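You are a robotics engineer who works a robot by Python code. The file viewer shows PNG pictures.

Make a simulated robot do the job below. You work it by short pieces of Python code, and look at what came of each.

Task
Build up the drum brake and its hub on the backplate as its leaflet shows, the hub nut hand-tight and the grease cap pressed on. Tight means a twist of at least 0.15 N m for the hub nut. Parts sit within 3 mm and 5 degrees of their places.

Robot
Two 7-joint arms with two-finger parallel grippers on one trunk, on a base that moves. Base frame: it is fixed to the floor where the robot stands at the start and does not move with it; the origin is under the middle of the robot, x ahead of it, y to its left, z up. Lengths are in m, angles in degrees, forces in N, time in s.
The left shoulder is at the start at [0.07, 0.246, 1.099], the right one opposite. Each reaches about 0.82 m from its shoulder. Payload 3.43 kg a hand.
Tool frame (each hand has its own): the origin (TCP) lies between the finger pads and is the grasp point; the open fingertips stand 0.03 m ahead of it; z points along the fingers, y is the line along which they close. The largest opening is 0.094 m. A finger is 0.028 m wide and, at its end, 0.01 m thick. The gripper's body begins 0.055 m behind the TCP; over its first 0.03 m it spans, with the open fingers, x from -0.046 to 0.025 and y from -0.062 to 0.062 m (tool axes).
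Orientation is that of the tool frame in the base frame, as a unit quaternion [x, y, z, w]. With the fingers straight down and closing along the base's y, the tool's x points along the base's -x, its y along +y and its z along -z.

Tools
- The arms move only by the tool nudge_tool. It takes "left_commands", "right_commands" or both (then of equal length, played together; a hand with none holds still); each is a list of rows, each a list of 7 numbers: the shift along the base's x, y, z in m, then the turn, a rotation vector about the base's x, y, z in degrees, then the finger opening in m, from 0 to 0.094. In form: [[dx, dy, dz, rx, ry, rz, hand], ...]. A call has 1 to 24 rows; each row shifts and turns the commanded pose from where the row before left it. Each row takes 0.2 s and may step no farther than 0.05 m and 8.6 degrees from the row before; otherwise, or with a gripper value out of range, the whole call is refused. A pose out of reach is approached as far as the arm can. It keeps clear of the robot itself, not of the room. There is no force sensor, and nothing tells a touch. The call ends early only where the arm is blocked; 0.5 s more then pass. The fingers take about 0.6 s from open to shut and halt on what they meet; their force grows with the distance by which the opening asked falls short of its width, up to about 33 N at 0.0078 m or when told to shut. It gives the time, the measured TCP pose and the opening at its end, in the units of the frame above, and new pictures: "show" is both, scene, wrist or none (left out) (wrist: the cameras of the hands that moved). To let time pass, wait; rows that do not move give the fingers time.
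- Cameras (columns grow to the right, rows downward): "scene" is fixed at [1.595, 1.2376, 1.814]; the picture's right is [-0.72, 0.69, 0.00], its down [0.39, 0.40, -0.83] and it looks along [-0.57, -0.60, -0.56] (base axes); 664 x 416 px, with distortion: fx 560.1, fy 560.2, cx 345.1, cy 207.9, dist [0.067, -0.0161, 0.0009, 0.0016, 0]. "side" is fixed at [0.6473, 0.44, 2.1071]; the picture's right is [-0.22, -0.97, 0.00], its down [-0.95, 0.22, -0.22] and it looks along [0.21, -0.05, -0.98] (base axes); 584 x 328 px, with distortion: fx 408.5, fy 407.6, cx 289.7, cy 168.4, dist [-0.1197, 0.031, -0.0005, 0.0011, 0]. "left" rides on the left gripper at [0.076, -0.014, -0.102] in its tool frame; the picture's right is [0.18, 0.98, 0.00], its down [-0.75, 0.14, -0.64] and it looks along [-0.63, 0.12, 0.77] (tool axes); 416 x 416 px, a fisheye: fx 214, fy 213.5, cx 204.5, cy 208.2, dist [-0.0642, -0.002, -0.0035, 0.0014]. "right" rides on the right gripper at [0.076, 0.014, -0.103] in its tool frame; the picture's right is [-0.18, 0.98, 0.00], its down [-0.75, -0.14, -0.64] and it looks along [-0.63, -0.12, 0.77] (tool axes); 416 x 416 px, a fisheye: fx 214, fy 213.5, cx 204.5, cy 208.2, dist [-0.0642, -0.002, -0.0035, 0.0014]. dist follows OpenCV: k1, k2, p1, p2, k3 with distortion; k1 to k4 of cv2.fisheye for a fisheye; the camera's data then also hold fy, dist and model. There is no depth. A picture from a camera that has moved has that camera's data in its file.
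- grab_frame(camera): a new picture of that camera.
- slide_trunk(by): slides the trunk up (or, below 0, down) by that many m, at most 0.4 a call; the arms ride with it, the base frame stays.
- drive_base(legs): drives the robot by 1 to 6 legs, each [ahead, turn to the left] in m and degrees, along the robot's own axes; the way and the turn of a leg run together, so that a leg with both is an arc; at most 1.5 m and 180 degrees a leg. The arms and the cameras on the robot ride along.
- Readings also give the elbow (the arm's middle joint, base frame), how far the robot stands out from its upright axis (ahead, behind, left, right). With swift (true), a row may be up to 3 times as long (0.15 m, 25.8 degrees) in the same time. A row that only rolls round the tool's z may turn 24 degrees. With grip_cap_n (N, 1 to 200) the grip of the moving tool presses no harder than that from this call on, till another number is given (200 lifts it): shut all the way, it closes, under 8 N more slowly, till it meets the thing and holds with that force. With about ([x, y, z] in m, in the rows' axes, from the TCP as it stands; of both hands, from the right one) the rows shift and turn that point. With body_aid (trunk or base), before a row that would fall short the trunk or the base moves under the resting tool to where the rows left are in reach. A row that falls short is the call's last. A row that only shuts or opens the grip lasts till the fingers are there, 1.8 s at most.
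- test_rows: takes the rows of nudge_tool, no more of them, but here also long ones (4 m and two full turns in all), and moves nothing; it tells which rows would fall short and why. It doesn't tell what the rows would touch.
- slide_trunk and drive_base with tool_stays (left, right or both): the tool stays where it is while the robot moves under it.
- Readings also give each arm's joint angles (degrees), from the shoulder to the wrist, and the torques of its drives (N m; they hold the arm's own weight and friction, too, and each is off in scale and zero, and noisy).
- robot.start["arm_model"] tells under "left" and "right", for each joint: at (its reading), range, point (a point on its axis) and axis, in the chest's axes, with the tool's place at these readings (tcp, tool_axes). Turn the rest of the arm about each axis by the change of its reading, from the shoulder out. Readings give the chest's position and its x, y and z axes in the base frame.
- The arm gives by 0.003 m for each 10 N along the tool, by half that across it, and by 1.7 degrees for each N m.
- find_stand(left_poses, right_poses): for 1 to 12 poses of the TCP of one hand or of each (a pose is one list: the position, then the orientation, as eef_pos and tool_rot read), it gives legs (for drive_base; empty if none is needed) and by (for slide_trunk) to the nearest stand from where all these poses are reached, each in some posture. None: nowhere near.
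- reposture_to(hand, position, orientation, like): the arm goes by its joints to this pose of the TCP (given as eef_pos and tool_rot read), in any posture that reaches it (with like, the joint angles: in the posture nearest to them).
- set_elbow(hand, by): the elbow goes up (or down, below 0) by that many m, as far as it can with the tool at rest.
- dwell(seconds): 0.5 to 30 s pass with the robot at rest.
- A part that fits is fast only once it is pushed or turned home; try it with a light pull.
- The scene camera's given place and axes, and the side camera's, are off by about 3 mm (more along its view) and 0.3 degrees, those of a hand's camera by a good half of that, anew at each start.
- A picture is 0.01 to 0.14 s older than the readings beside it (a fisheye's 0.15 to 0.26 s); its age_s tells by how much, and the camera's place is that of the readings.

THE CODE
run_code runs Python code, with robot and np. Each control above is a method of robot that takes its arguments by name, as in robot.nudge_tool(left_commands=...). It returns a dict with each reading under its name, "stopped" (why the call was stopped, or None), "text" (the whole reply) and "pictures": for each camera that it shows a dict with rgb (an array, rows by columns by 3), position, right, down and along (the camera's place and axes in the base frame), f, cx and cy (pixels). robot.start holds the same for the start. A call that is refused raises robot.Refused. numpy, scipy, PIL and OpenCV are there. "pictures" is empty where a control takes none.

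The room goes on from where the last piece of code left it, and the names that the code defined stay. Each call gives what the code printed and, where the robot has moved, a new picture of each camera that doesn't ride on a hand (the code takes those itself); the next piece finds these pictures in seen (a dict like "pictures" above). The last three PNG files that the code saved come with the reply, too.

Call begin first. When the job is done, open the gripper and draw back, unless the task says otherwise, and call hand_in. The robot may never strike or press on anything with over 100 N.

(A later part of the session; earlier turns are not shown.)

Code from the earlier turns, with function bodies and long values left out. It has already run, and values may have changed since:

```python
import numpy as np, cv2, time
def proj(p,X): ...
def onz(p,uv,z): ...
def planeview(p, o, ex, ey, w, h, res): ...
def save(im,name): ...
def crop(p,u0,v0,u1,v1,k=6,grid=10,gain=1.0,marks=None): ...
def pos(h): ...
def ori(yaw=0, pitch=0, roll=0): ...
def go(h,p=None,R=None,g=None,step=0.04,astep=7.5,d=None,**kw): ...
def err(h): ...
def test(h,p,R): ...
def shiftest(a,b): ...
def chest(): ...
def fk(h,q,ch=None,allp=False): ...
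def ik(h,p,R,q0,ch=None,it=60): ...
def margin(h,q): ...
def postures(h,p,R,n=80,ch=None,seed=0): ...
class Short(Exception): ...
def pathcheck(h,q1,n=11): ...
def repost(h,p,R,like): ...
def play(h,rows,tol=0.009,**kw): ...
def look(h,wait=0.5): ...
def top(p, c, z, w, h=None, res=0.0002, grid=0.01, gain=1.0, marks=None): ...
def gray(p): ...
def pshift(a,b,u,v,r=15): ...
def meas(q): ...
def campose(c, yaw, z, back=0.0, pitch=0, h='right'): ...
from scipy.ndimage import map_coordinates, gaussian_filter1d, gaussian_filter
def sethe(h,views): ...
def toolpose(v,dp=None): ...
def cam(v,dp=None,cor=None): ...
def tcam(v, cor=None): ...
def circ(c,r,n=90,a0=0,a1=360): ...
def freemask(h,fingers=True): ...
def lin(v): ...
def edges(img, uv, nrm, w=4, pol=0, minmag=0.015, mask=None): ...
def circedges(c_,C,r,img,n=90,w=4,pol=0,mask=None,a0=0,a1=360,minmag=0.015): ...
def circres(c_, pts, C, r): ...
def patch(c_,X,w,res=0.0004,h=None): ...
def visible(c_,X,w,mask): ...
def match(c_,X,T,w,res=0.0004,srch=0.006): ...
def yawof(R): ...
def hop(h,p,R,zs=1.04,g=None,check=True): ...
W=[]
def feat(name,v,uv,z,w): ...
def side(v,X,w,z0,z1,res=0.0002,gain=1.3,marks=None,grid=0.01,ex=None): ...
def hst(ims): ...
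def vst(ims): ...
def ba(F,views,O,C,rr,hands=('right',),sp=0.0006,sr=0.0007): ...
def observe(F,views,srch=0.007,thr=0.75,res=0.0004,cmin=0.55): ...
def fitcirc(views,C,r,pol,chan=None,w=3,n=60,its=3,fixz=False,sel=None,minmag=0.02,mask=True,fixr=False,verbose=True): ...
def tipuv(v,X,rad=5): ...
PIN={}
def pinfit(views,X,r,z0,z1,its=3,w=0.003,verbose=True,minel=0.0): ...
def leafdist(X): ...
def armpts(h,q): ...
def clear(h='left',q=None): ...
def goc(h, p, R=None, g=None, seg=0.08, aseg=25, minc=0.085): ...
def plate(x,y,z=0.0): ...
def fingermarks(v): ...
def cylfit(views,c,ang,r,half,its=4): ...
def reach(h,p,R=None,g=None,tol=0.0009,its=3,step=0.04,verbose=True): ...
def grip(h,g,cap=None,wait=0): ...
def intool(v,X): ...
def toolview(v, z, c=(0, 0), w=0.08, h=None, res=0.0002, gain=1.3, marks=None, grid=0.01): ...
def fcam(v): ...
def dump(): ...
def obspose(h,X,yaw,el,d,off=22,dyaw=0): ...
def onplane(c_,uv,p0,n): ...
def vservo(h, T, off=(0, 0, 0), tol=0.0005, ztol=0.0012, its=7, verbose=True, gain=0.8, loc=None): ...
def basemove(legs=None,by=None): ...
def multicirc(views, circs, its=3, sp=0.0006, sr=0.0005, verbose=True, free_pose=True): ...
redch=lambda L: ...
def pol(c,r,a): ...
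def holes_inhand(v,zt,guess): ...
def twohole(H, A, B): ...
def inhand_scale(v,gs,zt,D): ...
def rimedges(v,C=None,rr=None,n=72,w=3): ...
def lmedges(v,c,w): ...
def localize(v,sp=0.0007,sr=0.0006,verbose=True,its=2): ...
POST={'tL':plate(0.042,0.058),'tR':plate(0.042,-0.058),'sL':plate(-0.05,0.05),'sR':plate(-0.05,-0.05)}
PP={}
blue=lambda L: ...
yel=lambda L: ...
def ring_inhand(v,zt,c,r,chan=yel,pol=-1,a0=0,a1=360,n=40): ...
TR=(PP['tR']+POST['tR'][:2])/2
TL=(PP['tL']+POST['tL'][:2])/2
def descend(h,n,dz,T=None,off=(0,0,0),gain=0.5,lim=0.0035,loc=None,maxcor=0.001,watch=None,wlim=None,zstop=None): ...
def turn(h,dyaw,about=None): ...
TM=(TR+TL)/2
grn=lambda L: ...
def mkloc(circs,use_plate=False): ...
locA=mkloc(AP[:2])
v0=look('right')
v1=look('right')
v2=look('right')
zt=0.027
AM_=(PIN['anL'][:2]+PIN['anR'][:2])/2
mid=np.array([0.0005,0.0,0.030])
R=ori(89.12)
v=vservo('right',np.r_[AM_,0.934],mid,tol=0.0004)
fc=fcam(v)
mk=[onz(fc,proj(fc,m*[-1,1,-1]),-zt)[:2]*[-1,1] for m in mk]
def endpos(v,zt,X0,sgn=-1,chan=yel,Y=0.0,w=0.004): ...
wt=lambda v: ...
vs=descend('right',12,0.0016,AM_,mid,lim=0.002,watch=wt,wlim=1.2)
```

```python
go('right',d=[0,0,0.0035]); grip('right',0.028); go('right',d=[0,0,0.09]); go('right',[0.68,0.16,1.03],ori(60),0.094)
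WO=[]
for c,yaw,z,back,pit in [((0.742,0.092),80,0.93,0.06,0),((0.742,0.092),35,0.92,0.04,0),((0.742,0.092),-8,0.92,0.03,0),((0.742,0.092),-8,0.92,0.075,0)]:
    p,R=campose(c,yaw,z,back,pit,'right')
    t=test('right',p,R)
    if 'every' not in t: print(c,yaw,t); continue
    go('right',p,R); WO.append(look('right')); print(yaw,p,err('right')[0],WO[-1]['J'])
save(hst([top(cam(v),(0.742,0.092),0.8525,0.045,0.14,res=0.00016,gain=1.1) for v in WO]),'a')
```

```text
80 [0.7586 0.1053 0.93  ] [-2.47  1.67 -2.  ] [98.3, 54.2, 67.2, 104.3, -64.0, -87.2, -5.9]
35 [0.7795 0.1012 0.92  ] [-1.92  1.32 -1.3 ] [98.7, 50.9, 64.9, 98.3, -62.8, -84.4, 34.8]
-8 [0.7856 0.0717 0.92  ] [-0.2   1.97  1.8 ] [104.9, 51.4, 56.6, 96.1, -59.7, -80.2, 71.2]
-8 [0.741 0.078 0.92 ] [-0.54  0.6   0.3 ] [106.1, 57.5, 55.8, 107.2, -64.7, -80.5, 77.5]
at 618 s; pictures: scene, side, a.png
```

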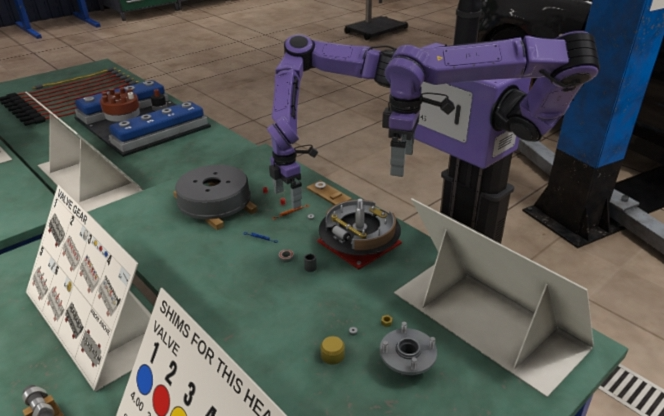

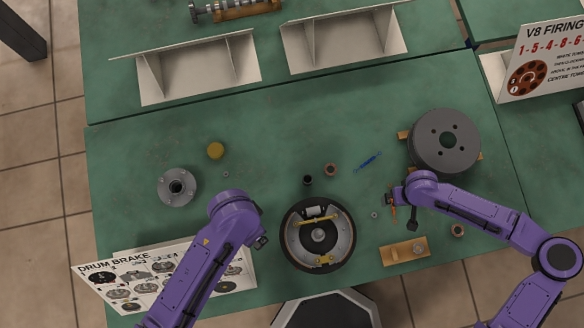

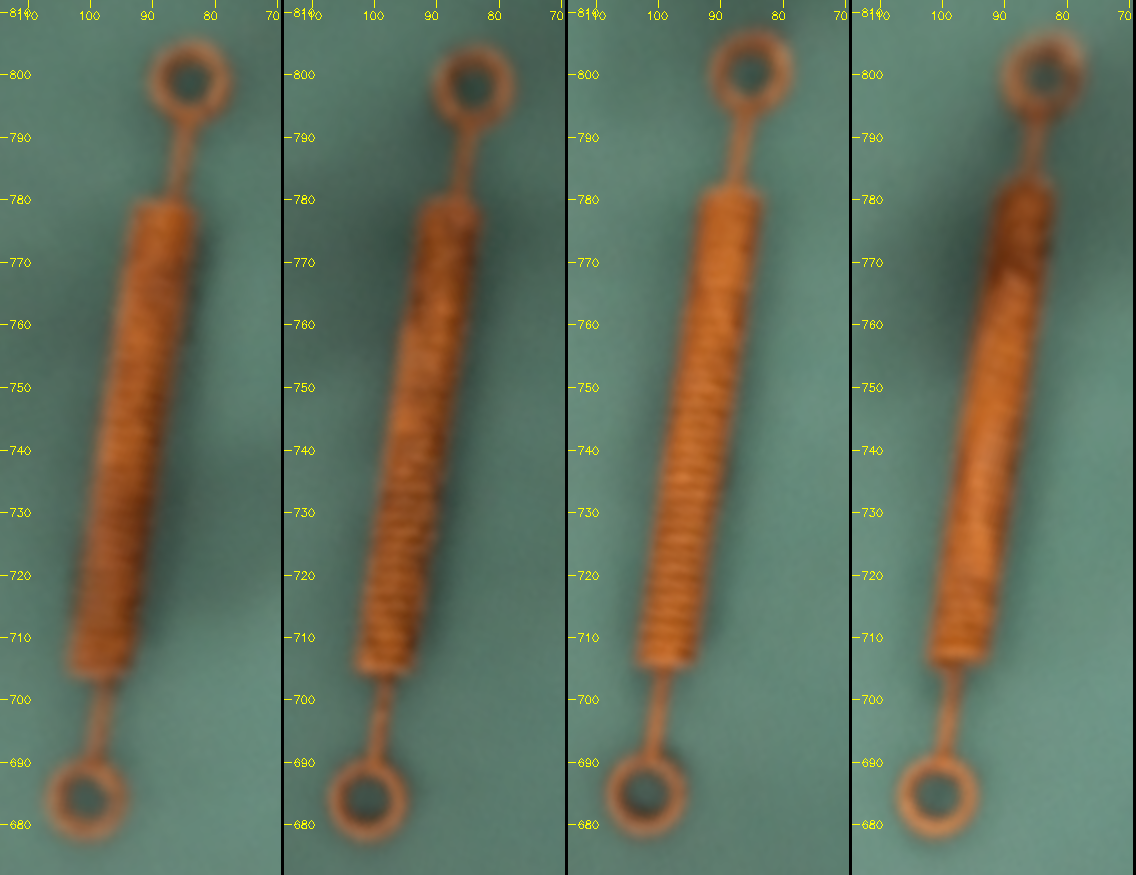

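```python
org=lambda L:L[...,0]-L[...,1]
OS=multicirc(WO+[W[2]],[dict(name='e1',C=np.array([0.6847,0.101,0.852]),r=0.0065,pol=-1,chan=org,w=2,a0=30,a1=315),dict(name='e2',C=np.array([0.800,0.084,0.852]),r=0.0065,pol=-1,chan=org,w=2,a0=-150,a1=135)])
e1,e2=OS[0]['C'],OS[1]['C']; u=(e2-e1)[:2]; print(np.linalg.norm(u)); u/=np.linalg.norm(u); yw=np.degrees(np.arctan2(u[1],u[0]))
G=e1[:2]+u*0.078; print(G,yw); locO=mkloc(OS)
go('right',[*G,0.90],ori(yw),0.03)
v0=vservo('right',np.r_[G,0.8517],(0,0,0.03),tol=0.0008,ztol=0.0006,loc=locO)
print(grip('right',0.0)); v1=look('right'); print(locO(v1)[0])
go('right',d=[0,0,0.03]); v2=look('right'); print(v2['grip'])
zt=toolpose(v1)[0][2]-e1[2]; print(zt)
for v in (v0,v1,v2): print(ring_inhand(v,zt,(-0.078,0),0.0065,chan=org,a0=40,a1=320))
save(hst([toolview(v,zt,(0.02,0),w=0.06,h=0.15,res=0.00025,marks=[(0.078,0),(0.0225,0),(-0.0355,0)]) for v in (v0,v1,v2)]),'a')
```

```text
e1 [684.5  101.02 852.18] r 6.48 [24, 24, 24, 24, 24]
e2 [799.27  84.12 852.79] r 6.67 [24, 24, 24, 24, 24]
mad 0.09575549321759791
0.1160082385583041
[0.7617 0.0897] -8.378932202306453
servo 1 err mm [ 0.34 -0.61  0.59] tcp [0.7621 0.0891 0.8823] rot [-0.08  0.15 -0.24]
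0.0086
loc [-0.07  0.85  0.34] [40]
[0.7621 0.0892 0.8829]
0.0086
0.03076333452925606
[-78.57   0.16   6.34]
[-78.51   0.16   6.37]
[-78.51   0.17   6.36]
at 624 s; pictures: scene, side, a.png
```

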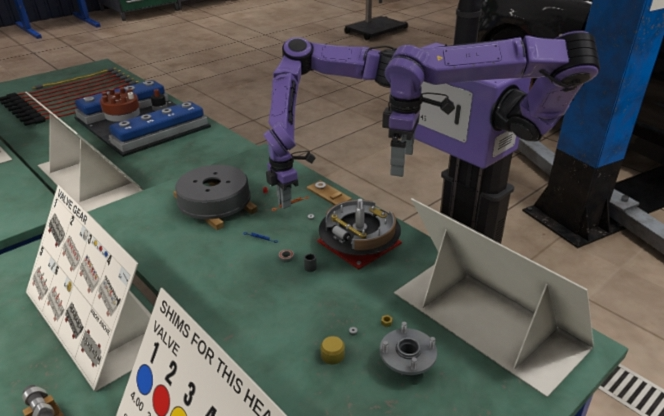

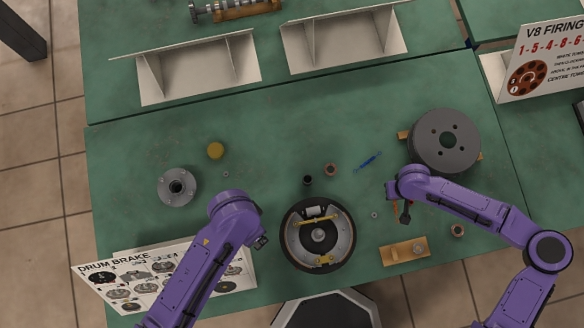

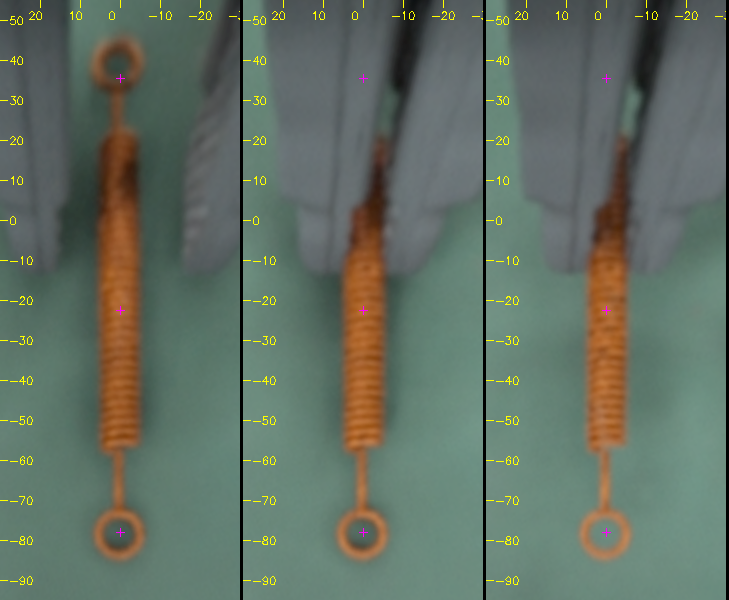

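```python
zt=0.0292; H=ring_inhand(v2,zt,(-0.078,0),0.0065,chan=org,a0=40,a1=320); print(H)
off=np.array([-H[0]/1000,H[1]/1000,0.0308]); mid=off*[1,0.5,1]-[0.0581,0,0]
yw=np.degrees(np.arctan2(*(TL-TR)[::-1])); R=ori(yw-0.1)
p=np.r_[TM,0.975]-R.apply(mid)
go('right',[0.76,0.10,1.05]); go('right',[p[0]+0.01,0.25,1.06],R); go('right',[p[0]+0.005,p[1],1.06]); go('right',p)
def align2(h,TA,TB,offA,offB,z,tol=0.0004):
    mid=(offA+offB)/2; TM=(TA[:2]+TB[:2])/2
    for k in range(3):
        v=vservo(h,np.r_[TM,z],mid,tol=tol,its=5); tp,tR=toolpose(v)
        a=(tp+tR@offA)[:2]; b=(tp+tR@offB)[:2]
        dy=np.degrees(np.arctan2(*(TB[:2]-TA[:2])[::-1])-np.arctan2(*(b-a)[::-1]))
        print('A',np.round((a-TA[:2])*1000,2),'B',np.round((b-TB[:2])*1000,2),'dyaw',round(dy,2))
        if abs(dy)<0.22 or k==2: break
        turn(h,dy,mid)
    return v
offB=off*[1,0,1]-[0.1162,0,0]
v=align2('right',TR,TL,off,offB,0.9505)
wt=lambda v:ring_inhand(v,zt,(-0.0785,0),0.0065,chan=org,a0=40,a1=320)
vs=descend('right',4,0.0017,TM,mid,lim=0.002,watch=wt,wlim=[0.8,0.8,0.3])
save(hst([crop(q,130,30,300,240,3,20,1.3) for q in (vs[0],vs[-1])]),'a')
```

```text
[-78.5    0.33   6.29]
servo 5 err mm [-0.34  0.03  0.03] tcp [0.7401 0.3646 0.9813] rot [-0.03 -0.04 -0.18]
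A [-0.79  0.14] B [ 0.11 -0.09] dyaw 0.45
servo 0 err mm [0.02 0.03 1.02] tcp [0.7402 0.3646 0.9823] rot [ 0.01 -0.09 -0.18]
A [0.03 0.14] B [ 0.01 -0.08] dyaw -0.01
 z 980.9 (950.1) lag 0.3 xy [-1.1  0.4] tilt [-0.1 -0.1 -0.1] t1 13.78 [0.01 0.05 0.05]
 z 979.7 (948.9) lag 0.8 xy [-0.9  0.5] tilt [-0.1 -0.  -0.1] t1 13.8 [0.06 0.07 0.03]
 z 977.7 (947.0) lag 0.5 xy [ 0.6 -0.5] tilt [-0.1  0.  -0.2] t1 13.95 [ 0.02 -0.02 -0.03]
 z 976.6 (945.8) lag 1.1 xy [-0.1  0.2] tilt [ 0.  -0.  -0.2] t1 13.51 [ 0.04 -0.02 -0.02]
at 642 s; pictures: scene, side, a.png
```

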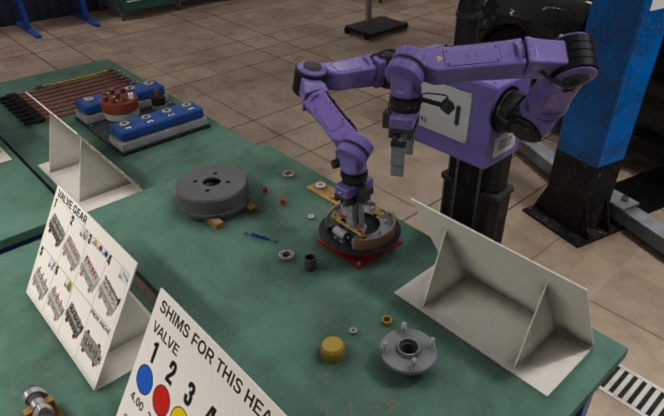

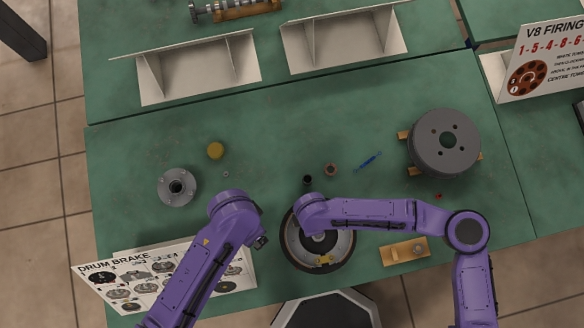

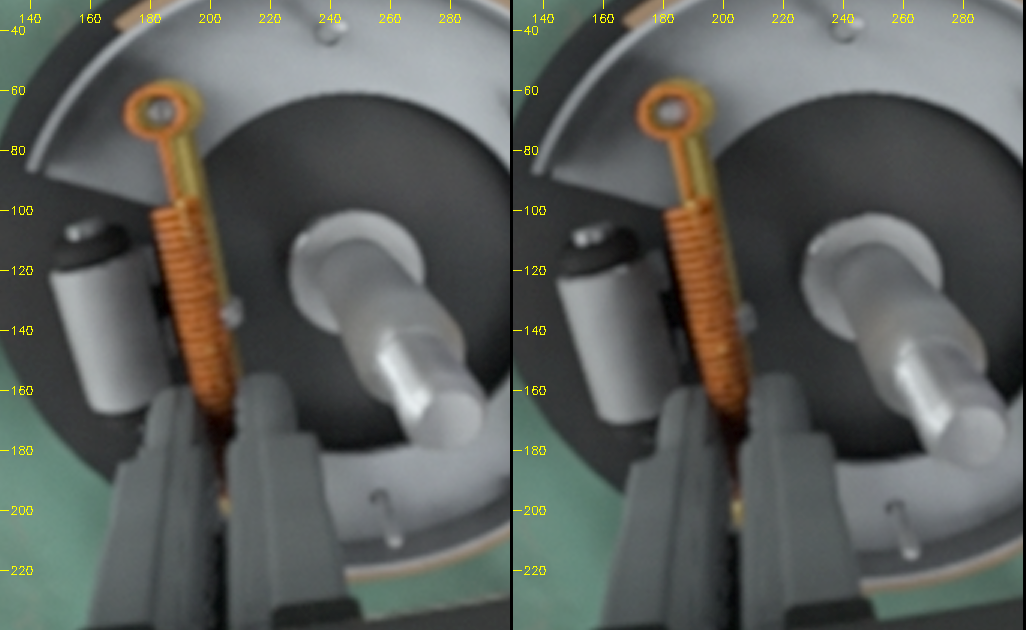

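```python
vs=descend('right',10,0.002,TM,mid,lim=0.002,watch=wt,wlim=[0.8,0.8,0.3])
vl=look('left',0)
save(hst([crop(vs[-1],130,30,300,240,3,20,1.3),crop(vl,100,40,260,180,4.5,20,1.3)]),'a')
```

```text
z 973.4 (942.6) lag -1.3 xy [ 0.3 -0.9] tilt [-0.1  0.  -0.2] t1 13.56 [0.09 0.1  0.08]
 z 972.0 (941.2) lag -0.7 xy [-0.6 -0.3] tilt [-0.   0.1 -0.2] t1 14.14 [0.05 0.1  0.12]
 z 969.9 (939.1) lag -0.8 xy [-0.5  0.1] tilt [ 0.  -0.  -0.2] t1 14.42 [0.01 0.1  0.12]
 z 968.9 (938.1) lag 0.2 xy [-0.8 -0.2] tilt [ 0.  -0.1 -0.2] t1 13.38 [0.1  0.07 0.12]
 z 966.6 (935.9) lag -0.1 xy [-0.5  0. ] tilt [-0.1 -0.  -0.1] t1 13.73 [0.1  0.09 0.18]
 z 964.4 (933.6) lag -0.3 xy [0.  0.5] tilt [-0.2 -0.  -0.2] t1 14.03 [0.09 0.04 0.12]
 z 964.3 (933.6) lag 1.6 xy [0.  0.5] tilt [-0.3 -0.1 -0.2] t1 11.75 [0.1  0.06 0.12]
 z 964.2 (933.5) lag 3.5 xy [-0.   0.5] tilt [-0.3 -0.2 -0.2] t1 10.04 [0.1  0.02 0.13]
 lag stop
at 652 s; pictures: scene, side, a.png
```

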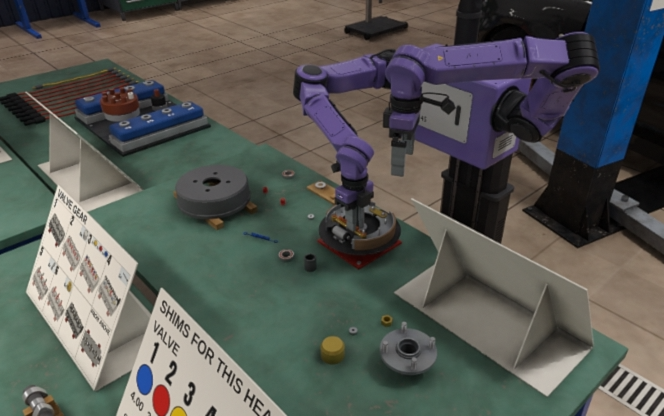

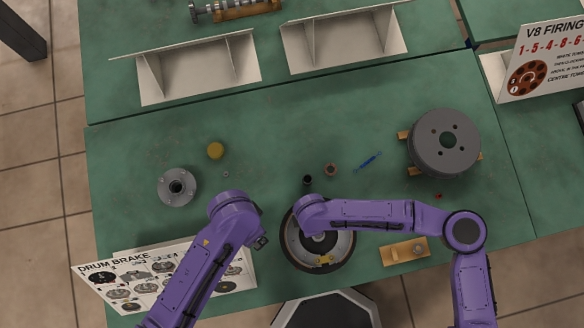

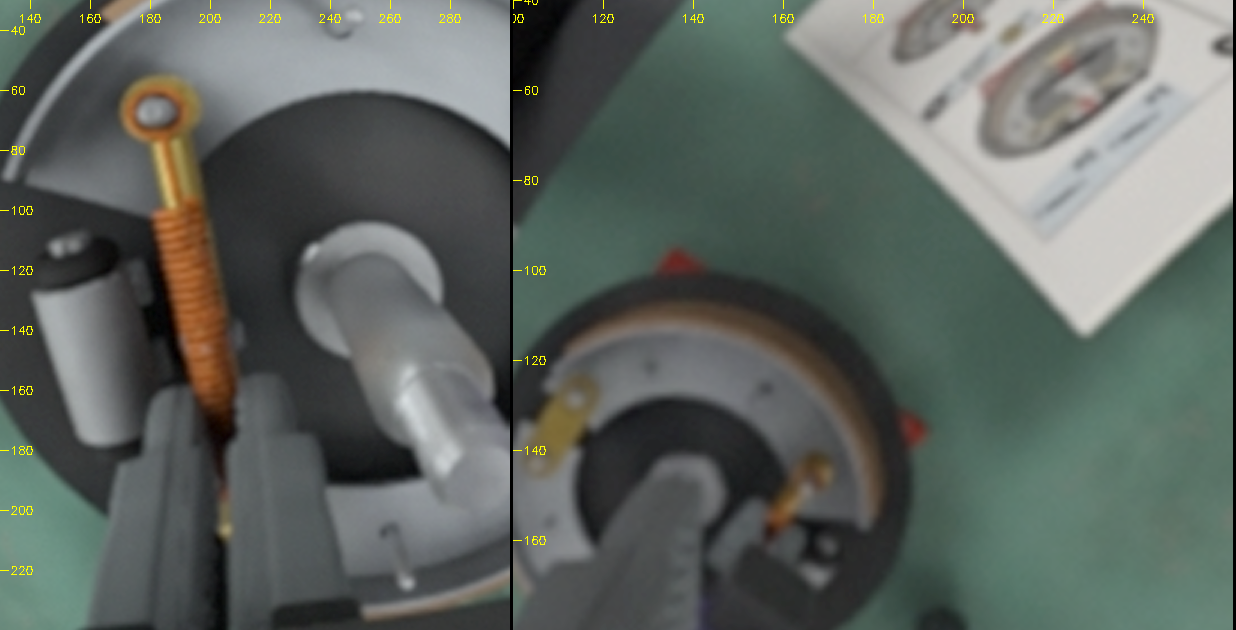

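```python
go('right',d=[0,0,0.004]); grip('right',0.015); go('right',d=[0,0,0.02]); go('right',d=[0.005,0,0.08],g=0.03)
v=look('right'); localize(v); im0=top(cam(v),(0.75,0.344),0.935,0.16,0.05,res=0.00025,gain=1.2)
go('right',[0.85,0.18,1.03],ori(100),0.094)
WU=[]
for c,yaw,z,back,pit in [((0.886,0.134),113,0.92,0.03,0),((0.886,0.134),30,0.92,0.06,0),((0.886,0.134),70,0.92,0.06,0),((0.886,0.134),113,0.92,0.075,0)]:
    p,R=campose(c,yaw,z,back,pit,'right')
    t=test('right',p,R)
    if 'every' not in t: print(c,yaw,t); continue
    go('right',p,R); WU.append(look('right')); print(yaw,p,err('right')[0],WU[-1]['J'])
blu=lambda L:L[...,2]-L[...,1]
BS=multicirc(WU+[W[4]],[dict(name='e1',C=np.array([0.9051,0.0878,0.852]),r=0.0065,pol=-1,chan=blu,w=2,a0=150,a1=435),dict(name='e2',C=np.array([0.8664,0.1793,0.852]),r=0.0065,pol=-1,chan=blu,w=2,a0=-30,a1=255)])
save(vst([im0,hst([top(cam(v),(0.886,0.134),0.8522,0.12,0.065,res=0.00025,gain=1.1) for v in WU[-2:]])]),'a')
```

```text
loc right [-1.3   0.29  0.79] sd [0.14 0.13 0.2 ] n [99, 57, 14, 59] res [np.float64(-0.07), np.float64(0.26), np.float64(0.0), np.float64(-0.01)]
113 [0.8809 0.1818 0.92  ] [-1.31 -0.81  0.3 ] [83.8, 26.8, 84.8, 64.9, -62.7, -96.2, -45.8]
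30 [0.9069 0.1299 0.92  ] [-1.56 -0.38  1.5 ] [88.6, 26.3, 75.6, 55.3, -55.2, -91.8, 25.3]
70 [0.9046 0.1442 0.92  ] [-0.83 -1.15  0.5 ] [86.3, 25.7, 80.7, 56.1, -58.3, -94.6, -11.4]
113 [0.8985 0.1404 0.92  ] [-0.4   1.21 -0.1 ] [84.6, 27.7, 84.3, 59.0, -60.7, -96.4, -52.5]
e1 [906.39  86.68 849.19] r 6.63 [24, 24, 24, 24, 24]
e2 [866.51 180.33 849.3 ] r 6.71 [24, 24, 24, 24, 24]
mad 0.08997786030248538
at 668 s; pictures: scene, side, a.png
```

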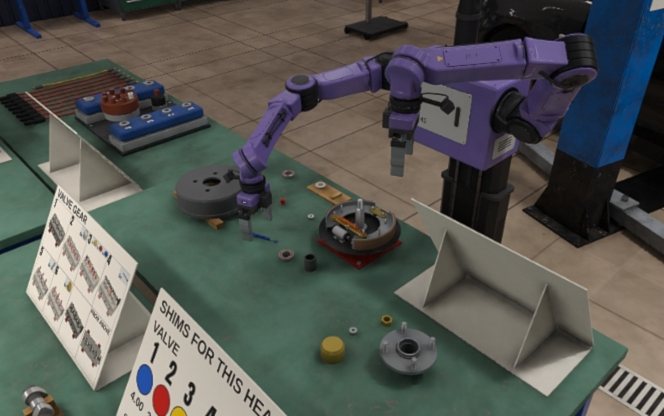

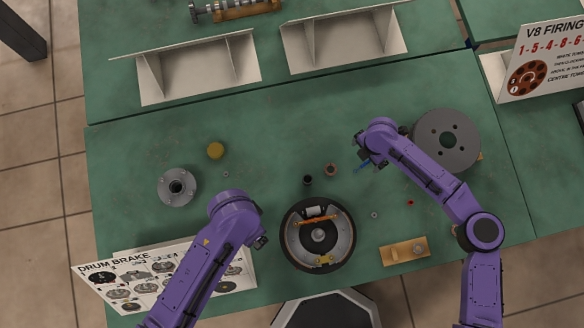

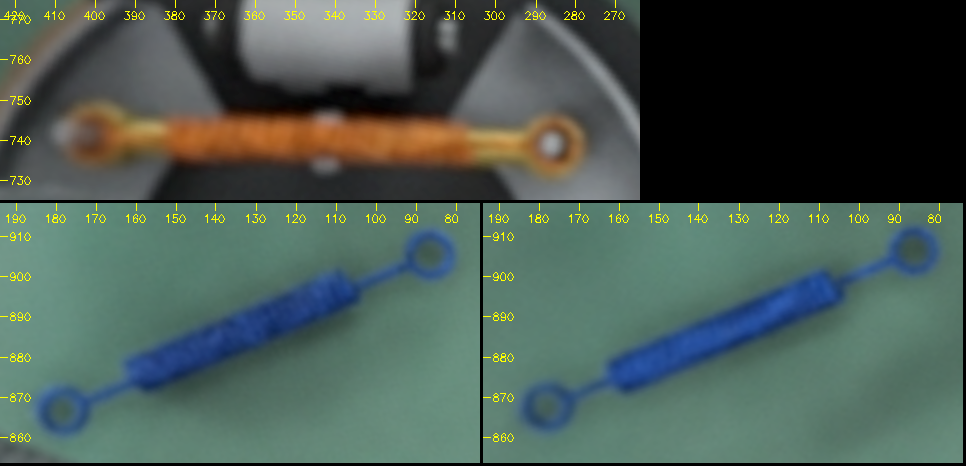

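```python
for c in BS: c['z0']=0.8518; c['sz']=0.0002
BS=multicirc(WU+[W[4]],BS)
e1,e2=BS[0]['C'],BS[1]['C']; u=(e2-e1)[:2]; L_=np.linalg.norm(u); print(L_); u/=L_; yw=np.degrees(np.arctan2(u[1],u[0]))
G=e1[:2]+u*0.050; print(G,yw); locB=mkloc(BS)
go('right',[*G,0.90],ori(yw),0.03)
v0=vservo('right',np.r_[G,0.8514],(0,0,0.03),tol=0.0008,ztol=0.0006,loc=locB)
print(grip('right',0.0)); v1=look('right'); print(locB(v1)[0])
go('right',d=[0,0,0.03]); v2=look('right'); print(v2['grip'])
zt=toolpose(v1)[0][2]-e1[2]; print(zt)
for v in (v0,v1,v2): print(ring_inhand(v,zt,(-0.05,0),0.0065,chan=blu,a0=40,a1=320))
print('far',ring_inhand(v0,zt,(0.05,0),0.0065,chan=blu,a0=-140,a1=140))
save(hst([toolview(v,zt,(0.0,0),w=0.05,h=0.13,res=0.00028,marks=[(0.05,0),(0.0225,0),(-0.05,0)]) for v in (v0,v1,v2)]),'a')
```

```text
e1 [905.98  86.85 851.76] r 6.54 [24, 24, 24, 24, 24]
e2 [866.66 179.22 851.8 ] r 6.62 [24, 24, 24, 24, 24]
mad 0.08733718296318034
0.10038133826081054
[0.8864 0.1329] 113.05783199458962
servo 3 err mm [ 0.36 -0.    0.44] tcp [0.8867 0.1329 0.8818] rot [-0.01 -0.06 -0.2 ]
0.0083
loc [-0.75 -0.74  0.19] [40]
[0.8865 0.1332 0.8817]
0.0083
0.029927060635017377
[-50.13   0.21   6.33]
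[-50.41   0.07   6.34]
[-50.46   0.01   6.36]
far [50.88  0.31  6.48]
at 674 s; pictures: scene, side, a.png
```

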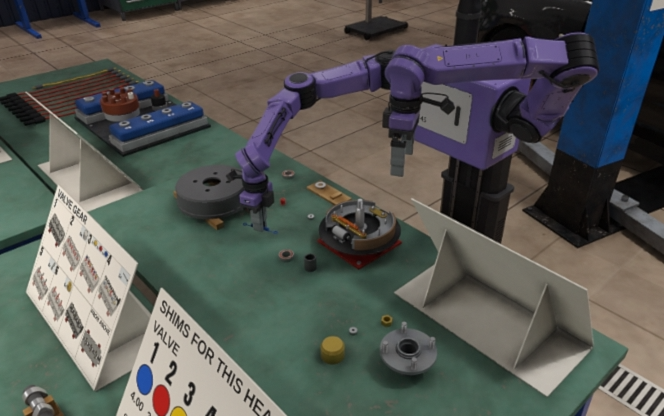

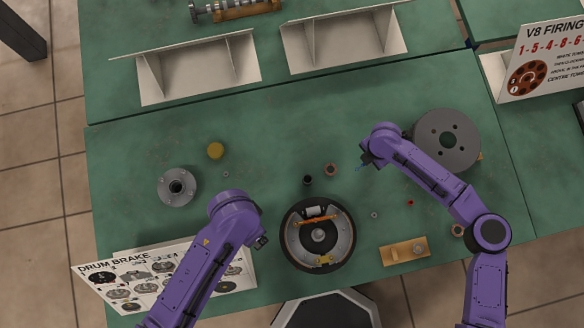

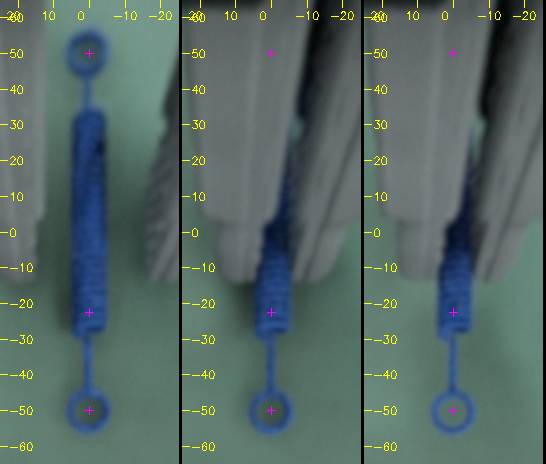

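```python
zt=0.029; H=ring_inhand(v2,zt,(-0.05,0),0.0065,chan=blu,a0=40,a1=320); print(H)
off=np.array([-H[0]/1000,H[1]/1000,0.0305]); offB=off*[1,0,1]-[0.1002,0,0]; mid=(off+offB)/2
SR=POST['sR'][:2]+[-0.0001,0.0001]; SL=(POST['sL'][:2]+PP['sL'])/2; SM=(SR+SL)/2
yw=np.degrees(np.arctan2(*(SL-SR)[::-1])); R=ori(yw+0.1); print(yw)
p=np.r_[SM,0.96]-R.apply(mid)
go('right',[0.87,0.14,1.05]); go('right',[0.66,0.25,1.06],R); go('right',[p[0]-0.003,p[1],1.06]); go('right',p)
v=align2('right',SR,SL,off,offB,0.9355)
fc=fcam(v); m=intool(v,np.r_[SR,0.932]); m=onz(fc,proj(fc,m*[-1,1,-1]),-zt)[:2]*[-1,1]
save(hst([toolview(v,zt,(0.04,0),w=0.04,h=0.05,res=0.0001,gain=1.2,marks=[m]),crop(v,120,40,330,250,2.4,20,1.3)]),'a')
```

```text
[-50.65   0.11   6.31]
88.98794352963812
servo 5 err mm [ 0.92  0.72 -0.02] tcp [0.6488 0.3468 0.966 ] rot [ 0.01 -0.02 -0.07]
A [0.89 0.58] B [0.95 0.85] dyaw 0.03
at 686 s; pictures: scene, side, a.png
```

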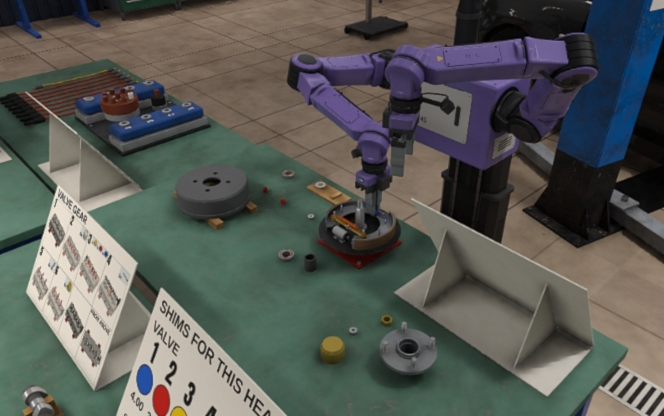

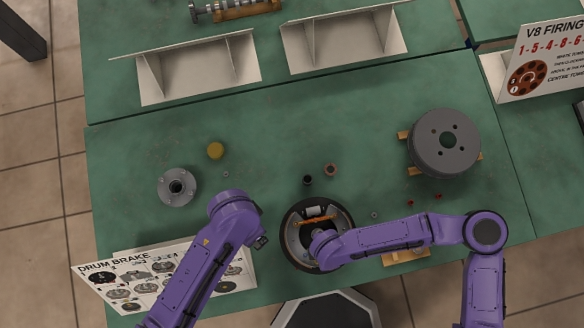

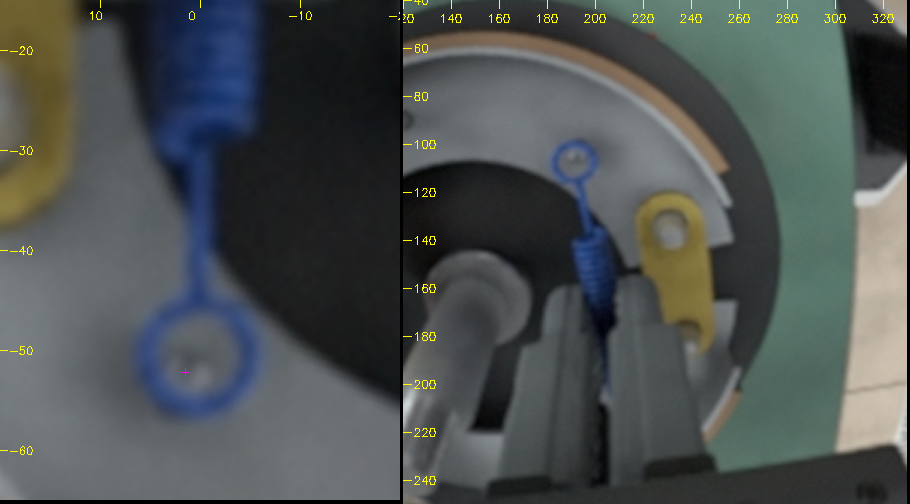

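```python
v=align2('right',SR,SL,off,offB,0.9345,tol=0.0005)
wt=lambda v:ring_inhand(v,zt,(-0.0506,0),0.0065,chan=blu,a0=40,a1=320)
vs=descend('right',10,0.0017,SM,mid,lim=0.002,watch=wt,wlim=[0.8,0.8,0.3],zstop=0.9228)
save(hst([toolview(vs[-1],zt,(0.04,0),w=0.04,h=0.05,res=0.0001,gain=1.2),crop(vs[-1],120,40,330,250,2.4,20,1.3)]),'a')
```

```text
servo 1 err mm [ 0.13  0.13 -0.25] tcp [0.648  0.3463 0.9647] rot [-0.08 -0.14 -0.14]
A [ 0.05 -0.  ] B [0.22 0.27] dyaw 0.1
 z 962.6 (932.1) lag -0.5 xy [0.3 0.1] tilt [ 0.  -0.2 -0.1] t1 11.7 [-0.02  0.01 -0.03]
 z 960.7 (930.2) lag -0.7 xy [-0.3 -0.4] tilt [-0.  -0.2 -0.2] t1 11.95 [ 0.   -0.04 -0.05]
 z 958.5 (928.0) lag -1.2 xy [0.7 0.1] tilt [-0.1 -0.2 -0. ] t1 11.99 [ 0.09 -0.01  0.05]
 z 957.1 (926.6) lag -0.9 xy [-0.7  0.1] tilt [ 0.1 -0.1 -0. ] t1 11.85 [ 0.08 -0.02  0.06]
 z 955.8 (925.3) lag -0.5 xy [-0.5  0.3] tilt [-0.1 -0.1 -0.1] t1 11.48 [ 0.06 -0.07  0.01]
 z 953.7 (923.2) lag -0.9 xy [-0.1  0.5] tilt [-0.  -0.2 -0.2] t1 11.95 [ 0.12 -0.05  0.03]
 z 952.3 (921.8) lag -0.6 xy [ 0.7 -0.3] tilt [-0.1 -0.2 -0.1] t1 11.88 [ 0.08 -0.04  0.  ]
at 696 s; pictures: scene, side, a.png
```

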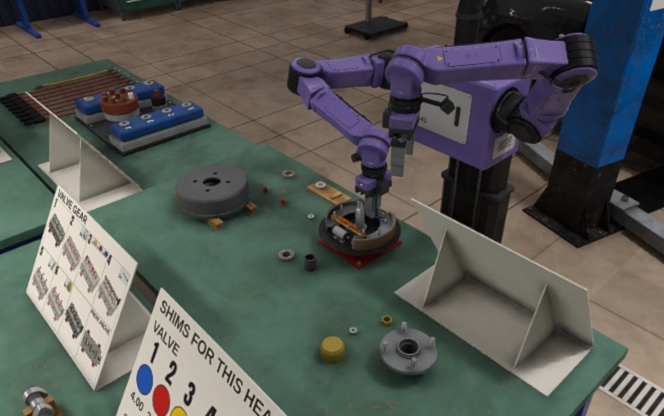

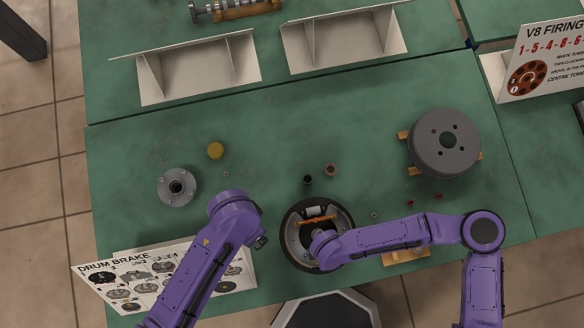

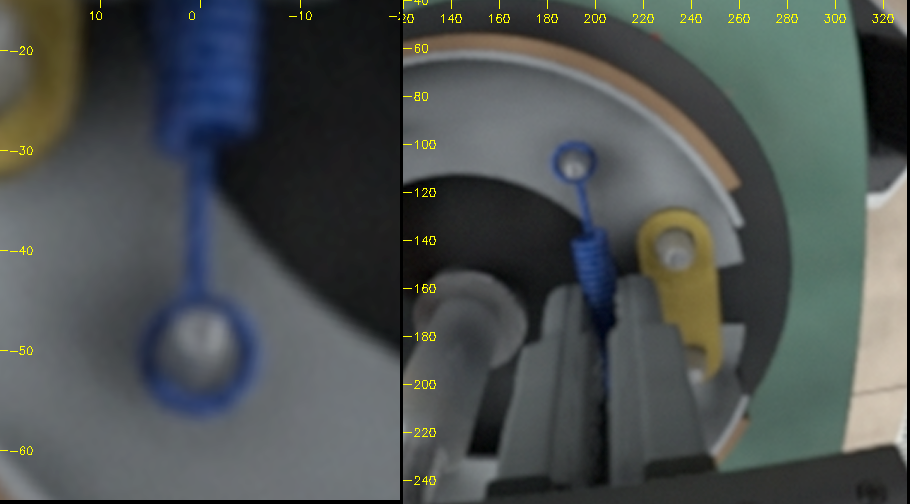

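```python
grip('right',0.013,wait=2); go('right',d=[0,0,0.02]); go('right',d=[0,0,0.08],g=0.02)
VB=[]
for c,yaw,z,back in [((0.66,0.345),90,1.05,0.04),((0.66,0.345),20,1.05,0.07),((0.66,0.345),160,1.05,0.05)]:
    p,R=campose(c,yaw,z,back); go('right',p,R,0.094); VB.append(look('right')); localize(VB[-1],verbose=False)
multicirc(VB,[dict(name='e1',C=np.r_[SR,0.9195],r=0.0065,pol=-1,chan=blu,w=2,a0=130,a1=410),dict(name='e2',C=np.r_[SL,0.9195],r=0.0065,pol=-1,chan=blu,w=2,a0=-50,a1=230)],free_pose=False)
save(vst([top(cam(v),(0.64,0.345),0.920,0.15,0.06,res=0.00025,gain=1.2) for v in VB]),'a')
go('right',[0.70,0.12,1.05],ori(90))
WR=[]
for c,yaw,z,back,pit in [((0.725,0.0),90,0.95,0.04,0),((0.725,0.0),0,0.96,0.08,0),((0.725,0.05),30,0.93,0.06,0),((0.72,0.13),60,0.93,0.05,0),((0.72,0.13),10,0.93,0.03,0)]:
    p,R=campose(c,yaw,z,back,pit,'right')
    t=test('right',p,R)
    if 'every' not in t: print(c,yaw,t); continue
    go('right',p,R); WR.append(look('right')); print(yaw,p,err('right')[0],WR[-1]['J'])
save(vst([hst([top(cam(v),c,z,0.04,res=0.00016,gain=1.3) for v in WR]) for c,z in [((0.725,0.045),0.864),((0.725,-0.04),0.864),((0.7184,0.1575),0.858)]]),'b')
```

```text
e1 [647.33 295.57 920.89] r 6.76 [24, 24, 16]
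e2 [649.58 395.7  920.02] r 6.93 [17, 16, 17]
mad 0.0808000716141165
90 [0.739 0.036 0.95 ] [-0.7 -1.8  1.3] [90.3, 68.5, 80.5, 108.2, -63.2, -97.4, -20.7]
0 [ 0.721 -0.014  0.96 ] [-2.3 -2.7  1.1] [99.8, 76.7, 71.8, 110.0, -61.5, -97.2, 62.3]
30 [0.7459 0.0459 0.93  ] [-2.86  1.62  0.7 ] [93.2, 65.4, 74.4, 106.9, -64.9, -92.7, 38.8]
60 [0.7451 0.1455 0.93  ] [1.08 1.28 1.7 ] [92.5, 51.8, 76.0, 107.1, -64.5, -93.2, 22.9]
10 [0.7677 0.1242 0.93  ] [-1.23 -1.7   1.5 ] [96.4, 51.2, 70.6, 101.9, -62.7, -89.6, 66.0]
at 723 s; pictures: scene, side, a.png, b.png
```

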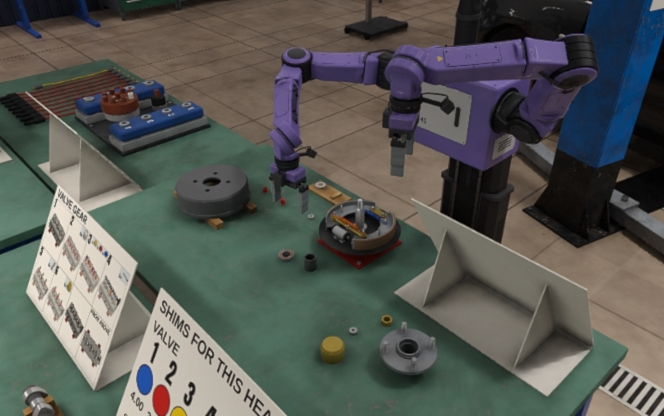

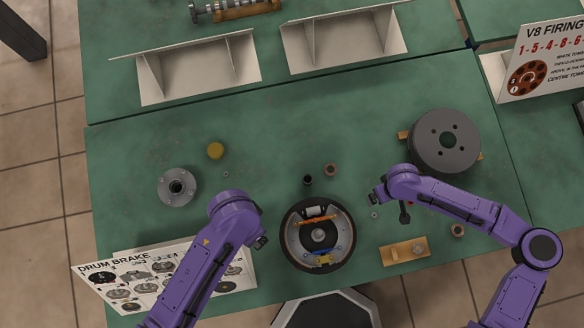

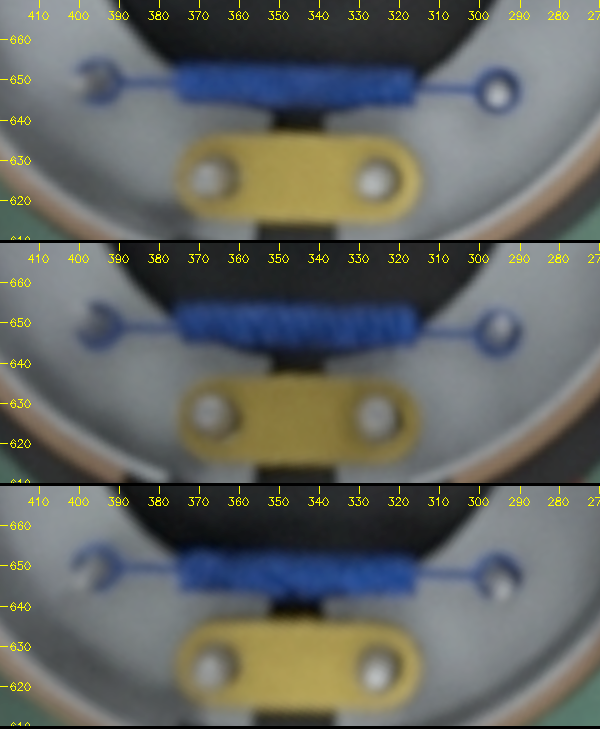

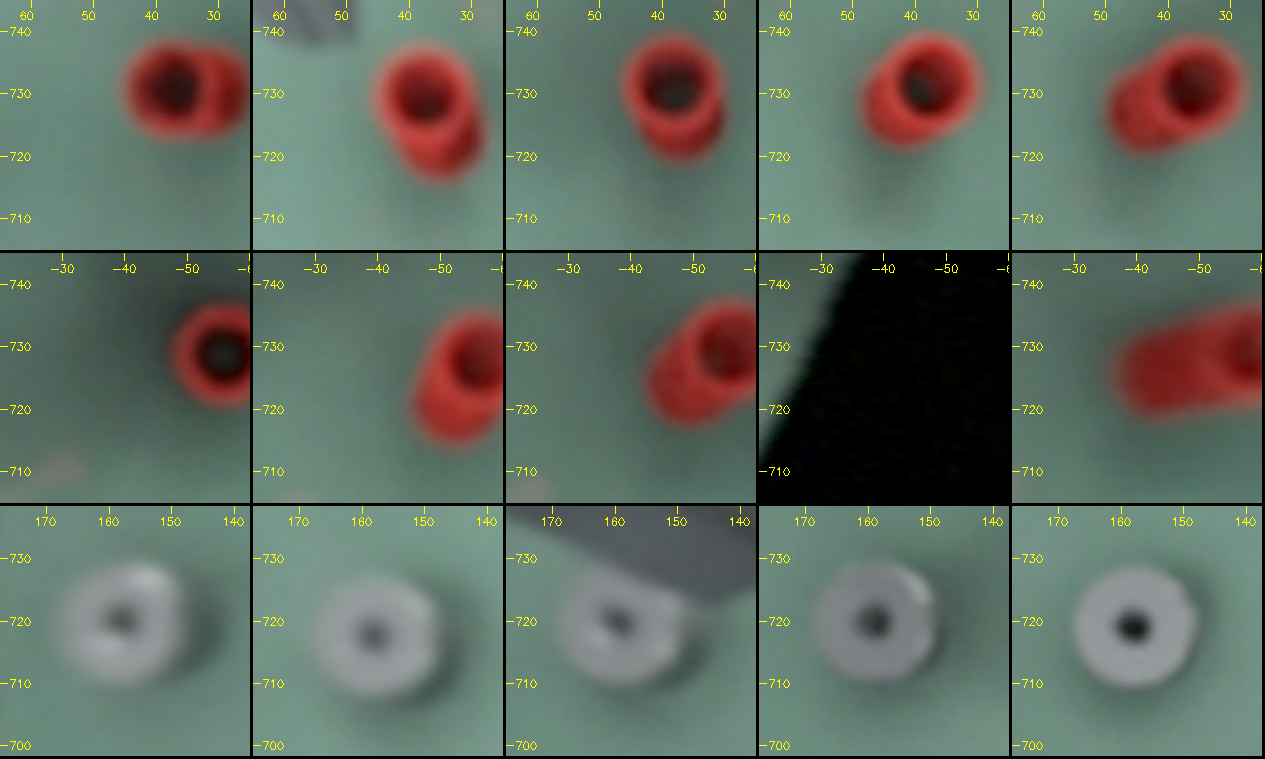

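```python
redg=lambda L:L[...,0]-L[...,1]
RS=multicirc(WR+[W[2],W[3],W[1]],[dict(name='r1',C=np.array([0.7305,0.037,0.866]),r=0.0078,pol=-1,chan=redg,w=2,sel='far'),dict(name='r2',C=np.array([0.729,-0.056,0.866]),r=0.0078,pol=-1,chan=redg,w=2,sel='far'),
  dict(name='r1i',C=np.array([0.7305,0.037,0.866]),r=0.005,pol=1,chan=redch,w=2),dict(name='r2i',C=np.array([0.729,-0.056,0.866]),r=0.005,pol=1,chan=redch,w=2),
  dict(name='cup',C=np.array([0.7186,0.158,0.858]),r=0.0095,pol=-1,chan=redg,w=2,sel='far')])
G=(RS[0]['C']+RS[2]['C'])/2
go('right',[0.735,0.05,0.94],ori(90),0.034); go('right',[G[0],G[1],0.91])
locR=mkloc(RS[:4])
v0=vservo('right',np.r_[G[:2],0.856],(0,0,0.03),tol=0.0008,ztol=0.001,loc=locR)
print(grip('right',0.0,cap=15)); v1=look('right'); print(pos('right'))
go('right',d=[0,0,0.03]); v2=look('right'); print(v2['grip'])
zt=toolpose(v0)[0][2]-G[2]; print(zt)
save(hst([toolview(v,zt,(0.0,0),w=0.05,h=0.05,res=0.00012,marks=[(0,0)]) for v in (v0,v1,v2)]),'a')
```

```text
r1 [730.41  37.67 865.39] r 7.89 [14, 13, 14, 14, 13, 14, 14, 13]
r2 [728.25 -55.59 865.58] r 7.97 [24, 13, 14, 13, 13, 16, 13]
r1i [730.45  37.69 865.1 ] r 4.61 [24, 24, 24, 24, 24, 24, 24, 24]
r2i [728.24 -55.39 865.06] r 4.39 [24, 24, 24, 24, 24, 24, 24]
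cup [718.94 158.78 857.63] r 9.78 [13, 8, 14, 15, 15, 13, 12]
mad 0.1421716093099759
servo 2 err mm [-0.76 -0.26 -0.93] tcp [0.7296 0.0373 0.8851] rot [ 0.15 -0.06 -0.05]
0.0146
[0.7287 0.0376 0.8846]
0.0146
0.019817896445041172
at 733 s; pictures: scene, side, a.png
```

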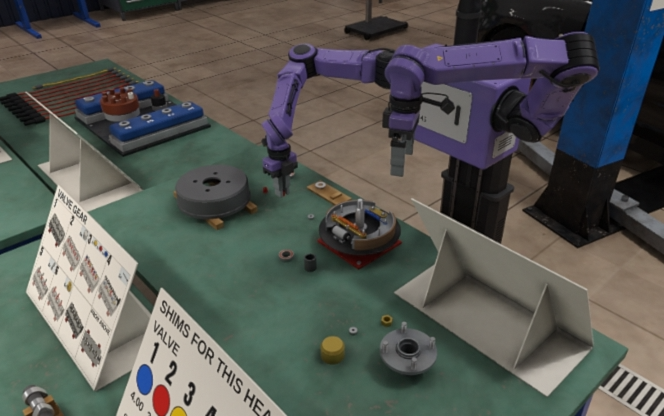

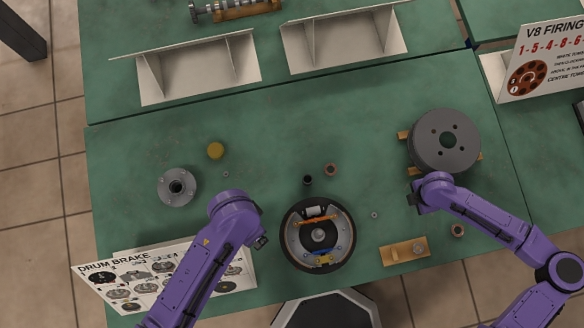

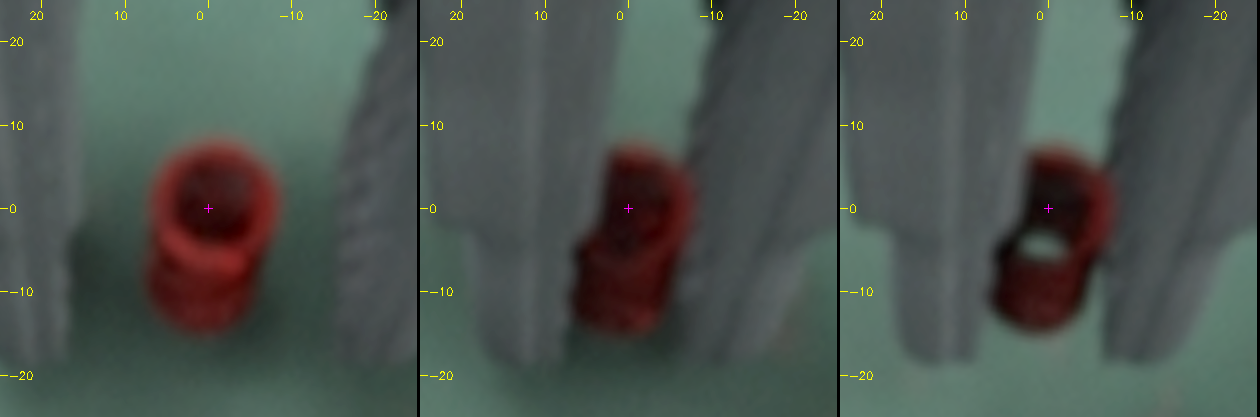

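```python
HDL=(plate(0,0.0742)[:2]+PIN['hdL'][:2])/2; HDR=(plate(0,-0.0742)[:2]+PIN['hdR'][:2])/2
off=np.array([0.0,0.0,0.0352]); R=ori(89.1)
goc('left',[0.80,0.60,1.24]); print(clear())
go('right',[0.74,0.05,1.06]); go('right',[0.74,HDL[1],1.06],R); go('right',[HDL[0],HDL[1],1.05]); go('right',[HDL[0],HDL[1],0.99])
v=vservo('right',np.r_[HDL,0.9445],off,tol=0.0006)
wt=lambda v:[endpos(v,zt,-0.0148,-1,chan=redg,Y=1.5e-3),endpos(v,zt,0.0072,1,chan=redg,Y=-1.5e-3)]
vs=descend('right',3,0.0025,HDL,off,lim=0.002,watch=wt,wlim=1.5)
save(hst([toolview(q,zt,(0.005,0),w=0.05,h=0.05,res=0.00012) for q in (vs[0],vs[-1])]),'a')
```

```text
(0.201, 0.237)
servo 3 err mm [ 0.11 -0.39  0.74] tcp [0.699  0.4186 0.9804] rot [-0.02 -0.17 -0.04]
 z 978.5 (943.3) lag 0.7 xy [-1.1 -0.3] tilt [-0.  -0.1  0.1] t1 12.92 [ 0.1 -0.1]
 z 976.2 (941.0) lag 0.9 xy [-0.9 -0.1] tilt [-0.1 -0.1  0. ] t1 12.88 [ 0.  -0.1]
 z 972.9 (937.7) lag 0.2 xy [ 0.  -0.6] tilt [-0.1 -0.1  0.1] t1 13.01 [-0.1  1.2]
at 749 s; pictures: scene, side, a.png
```

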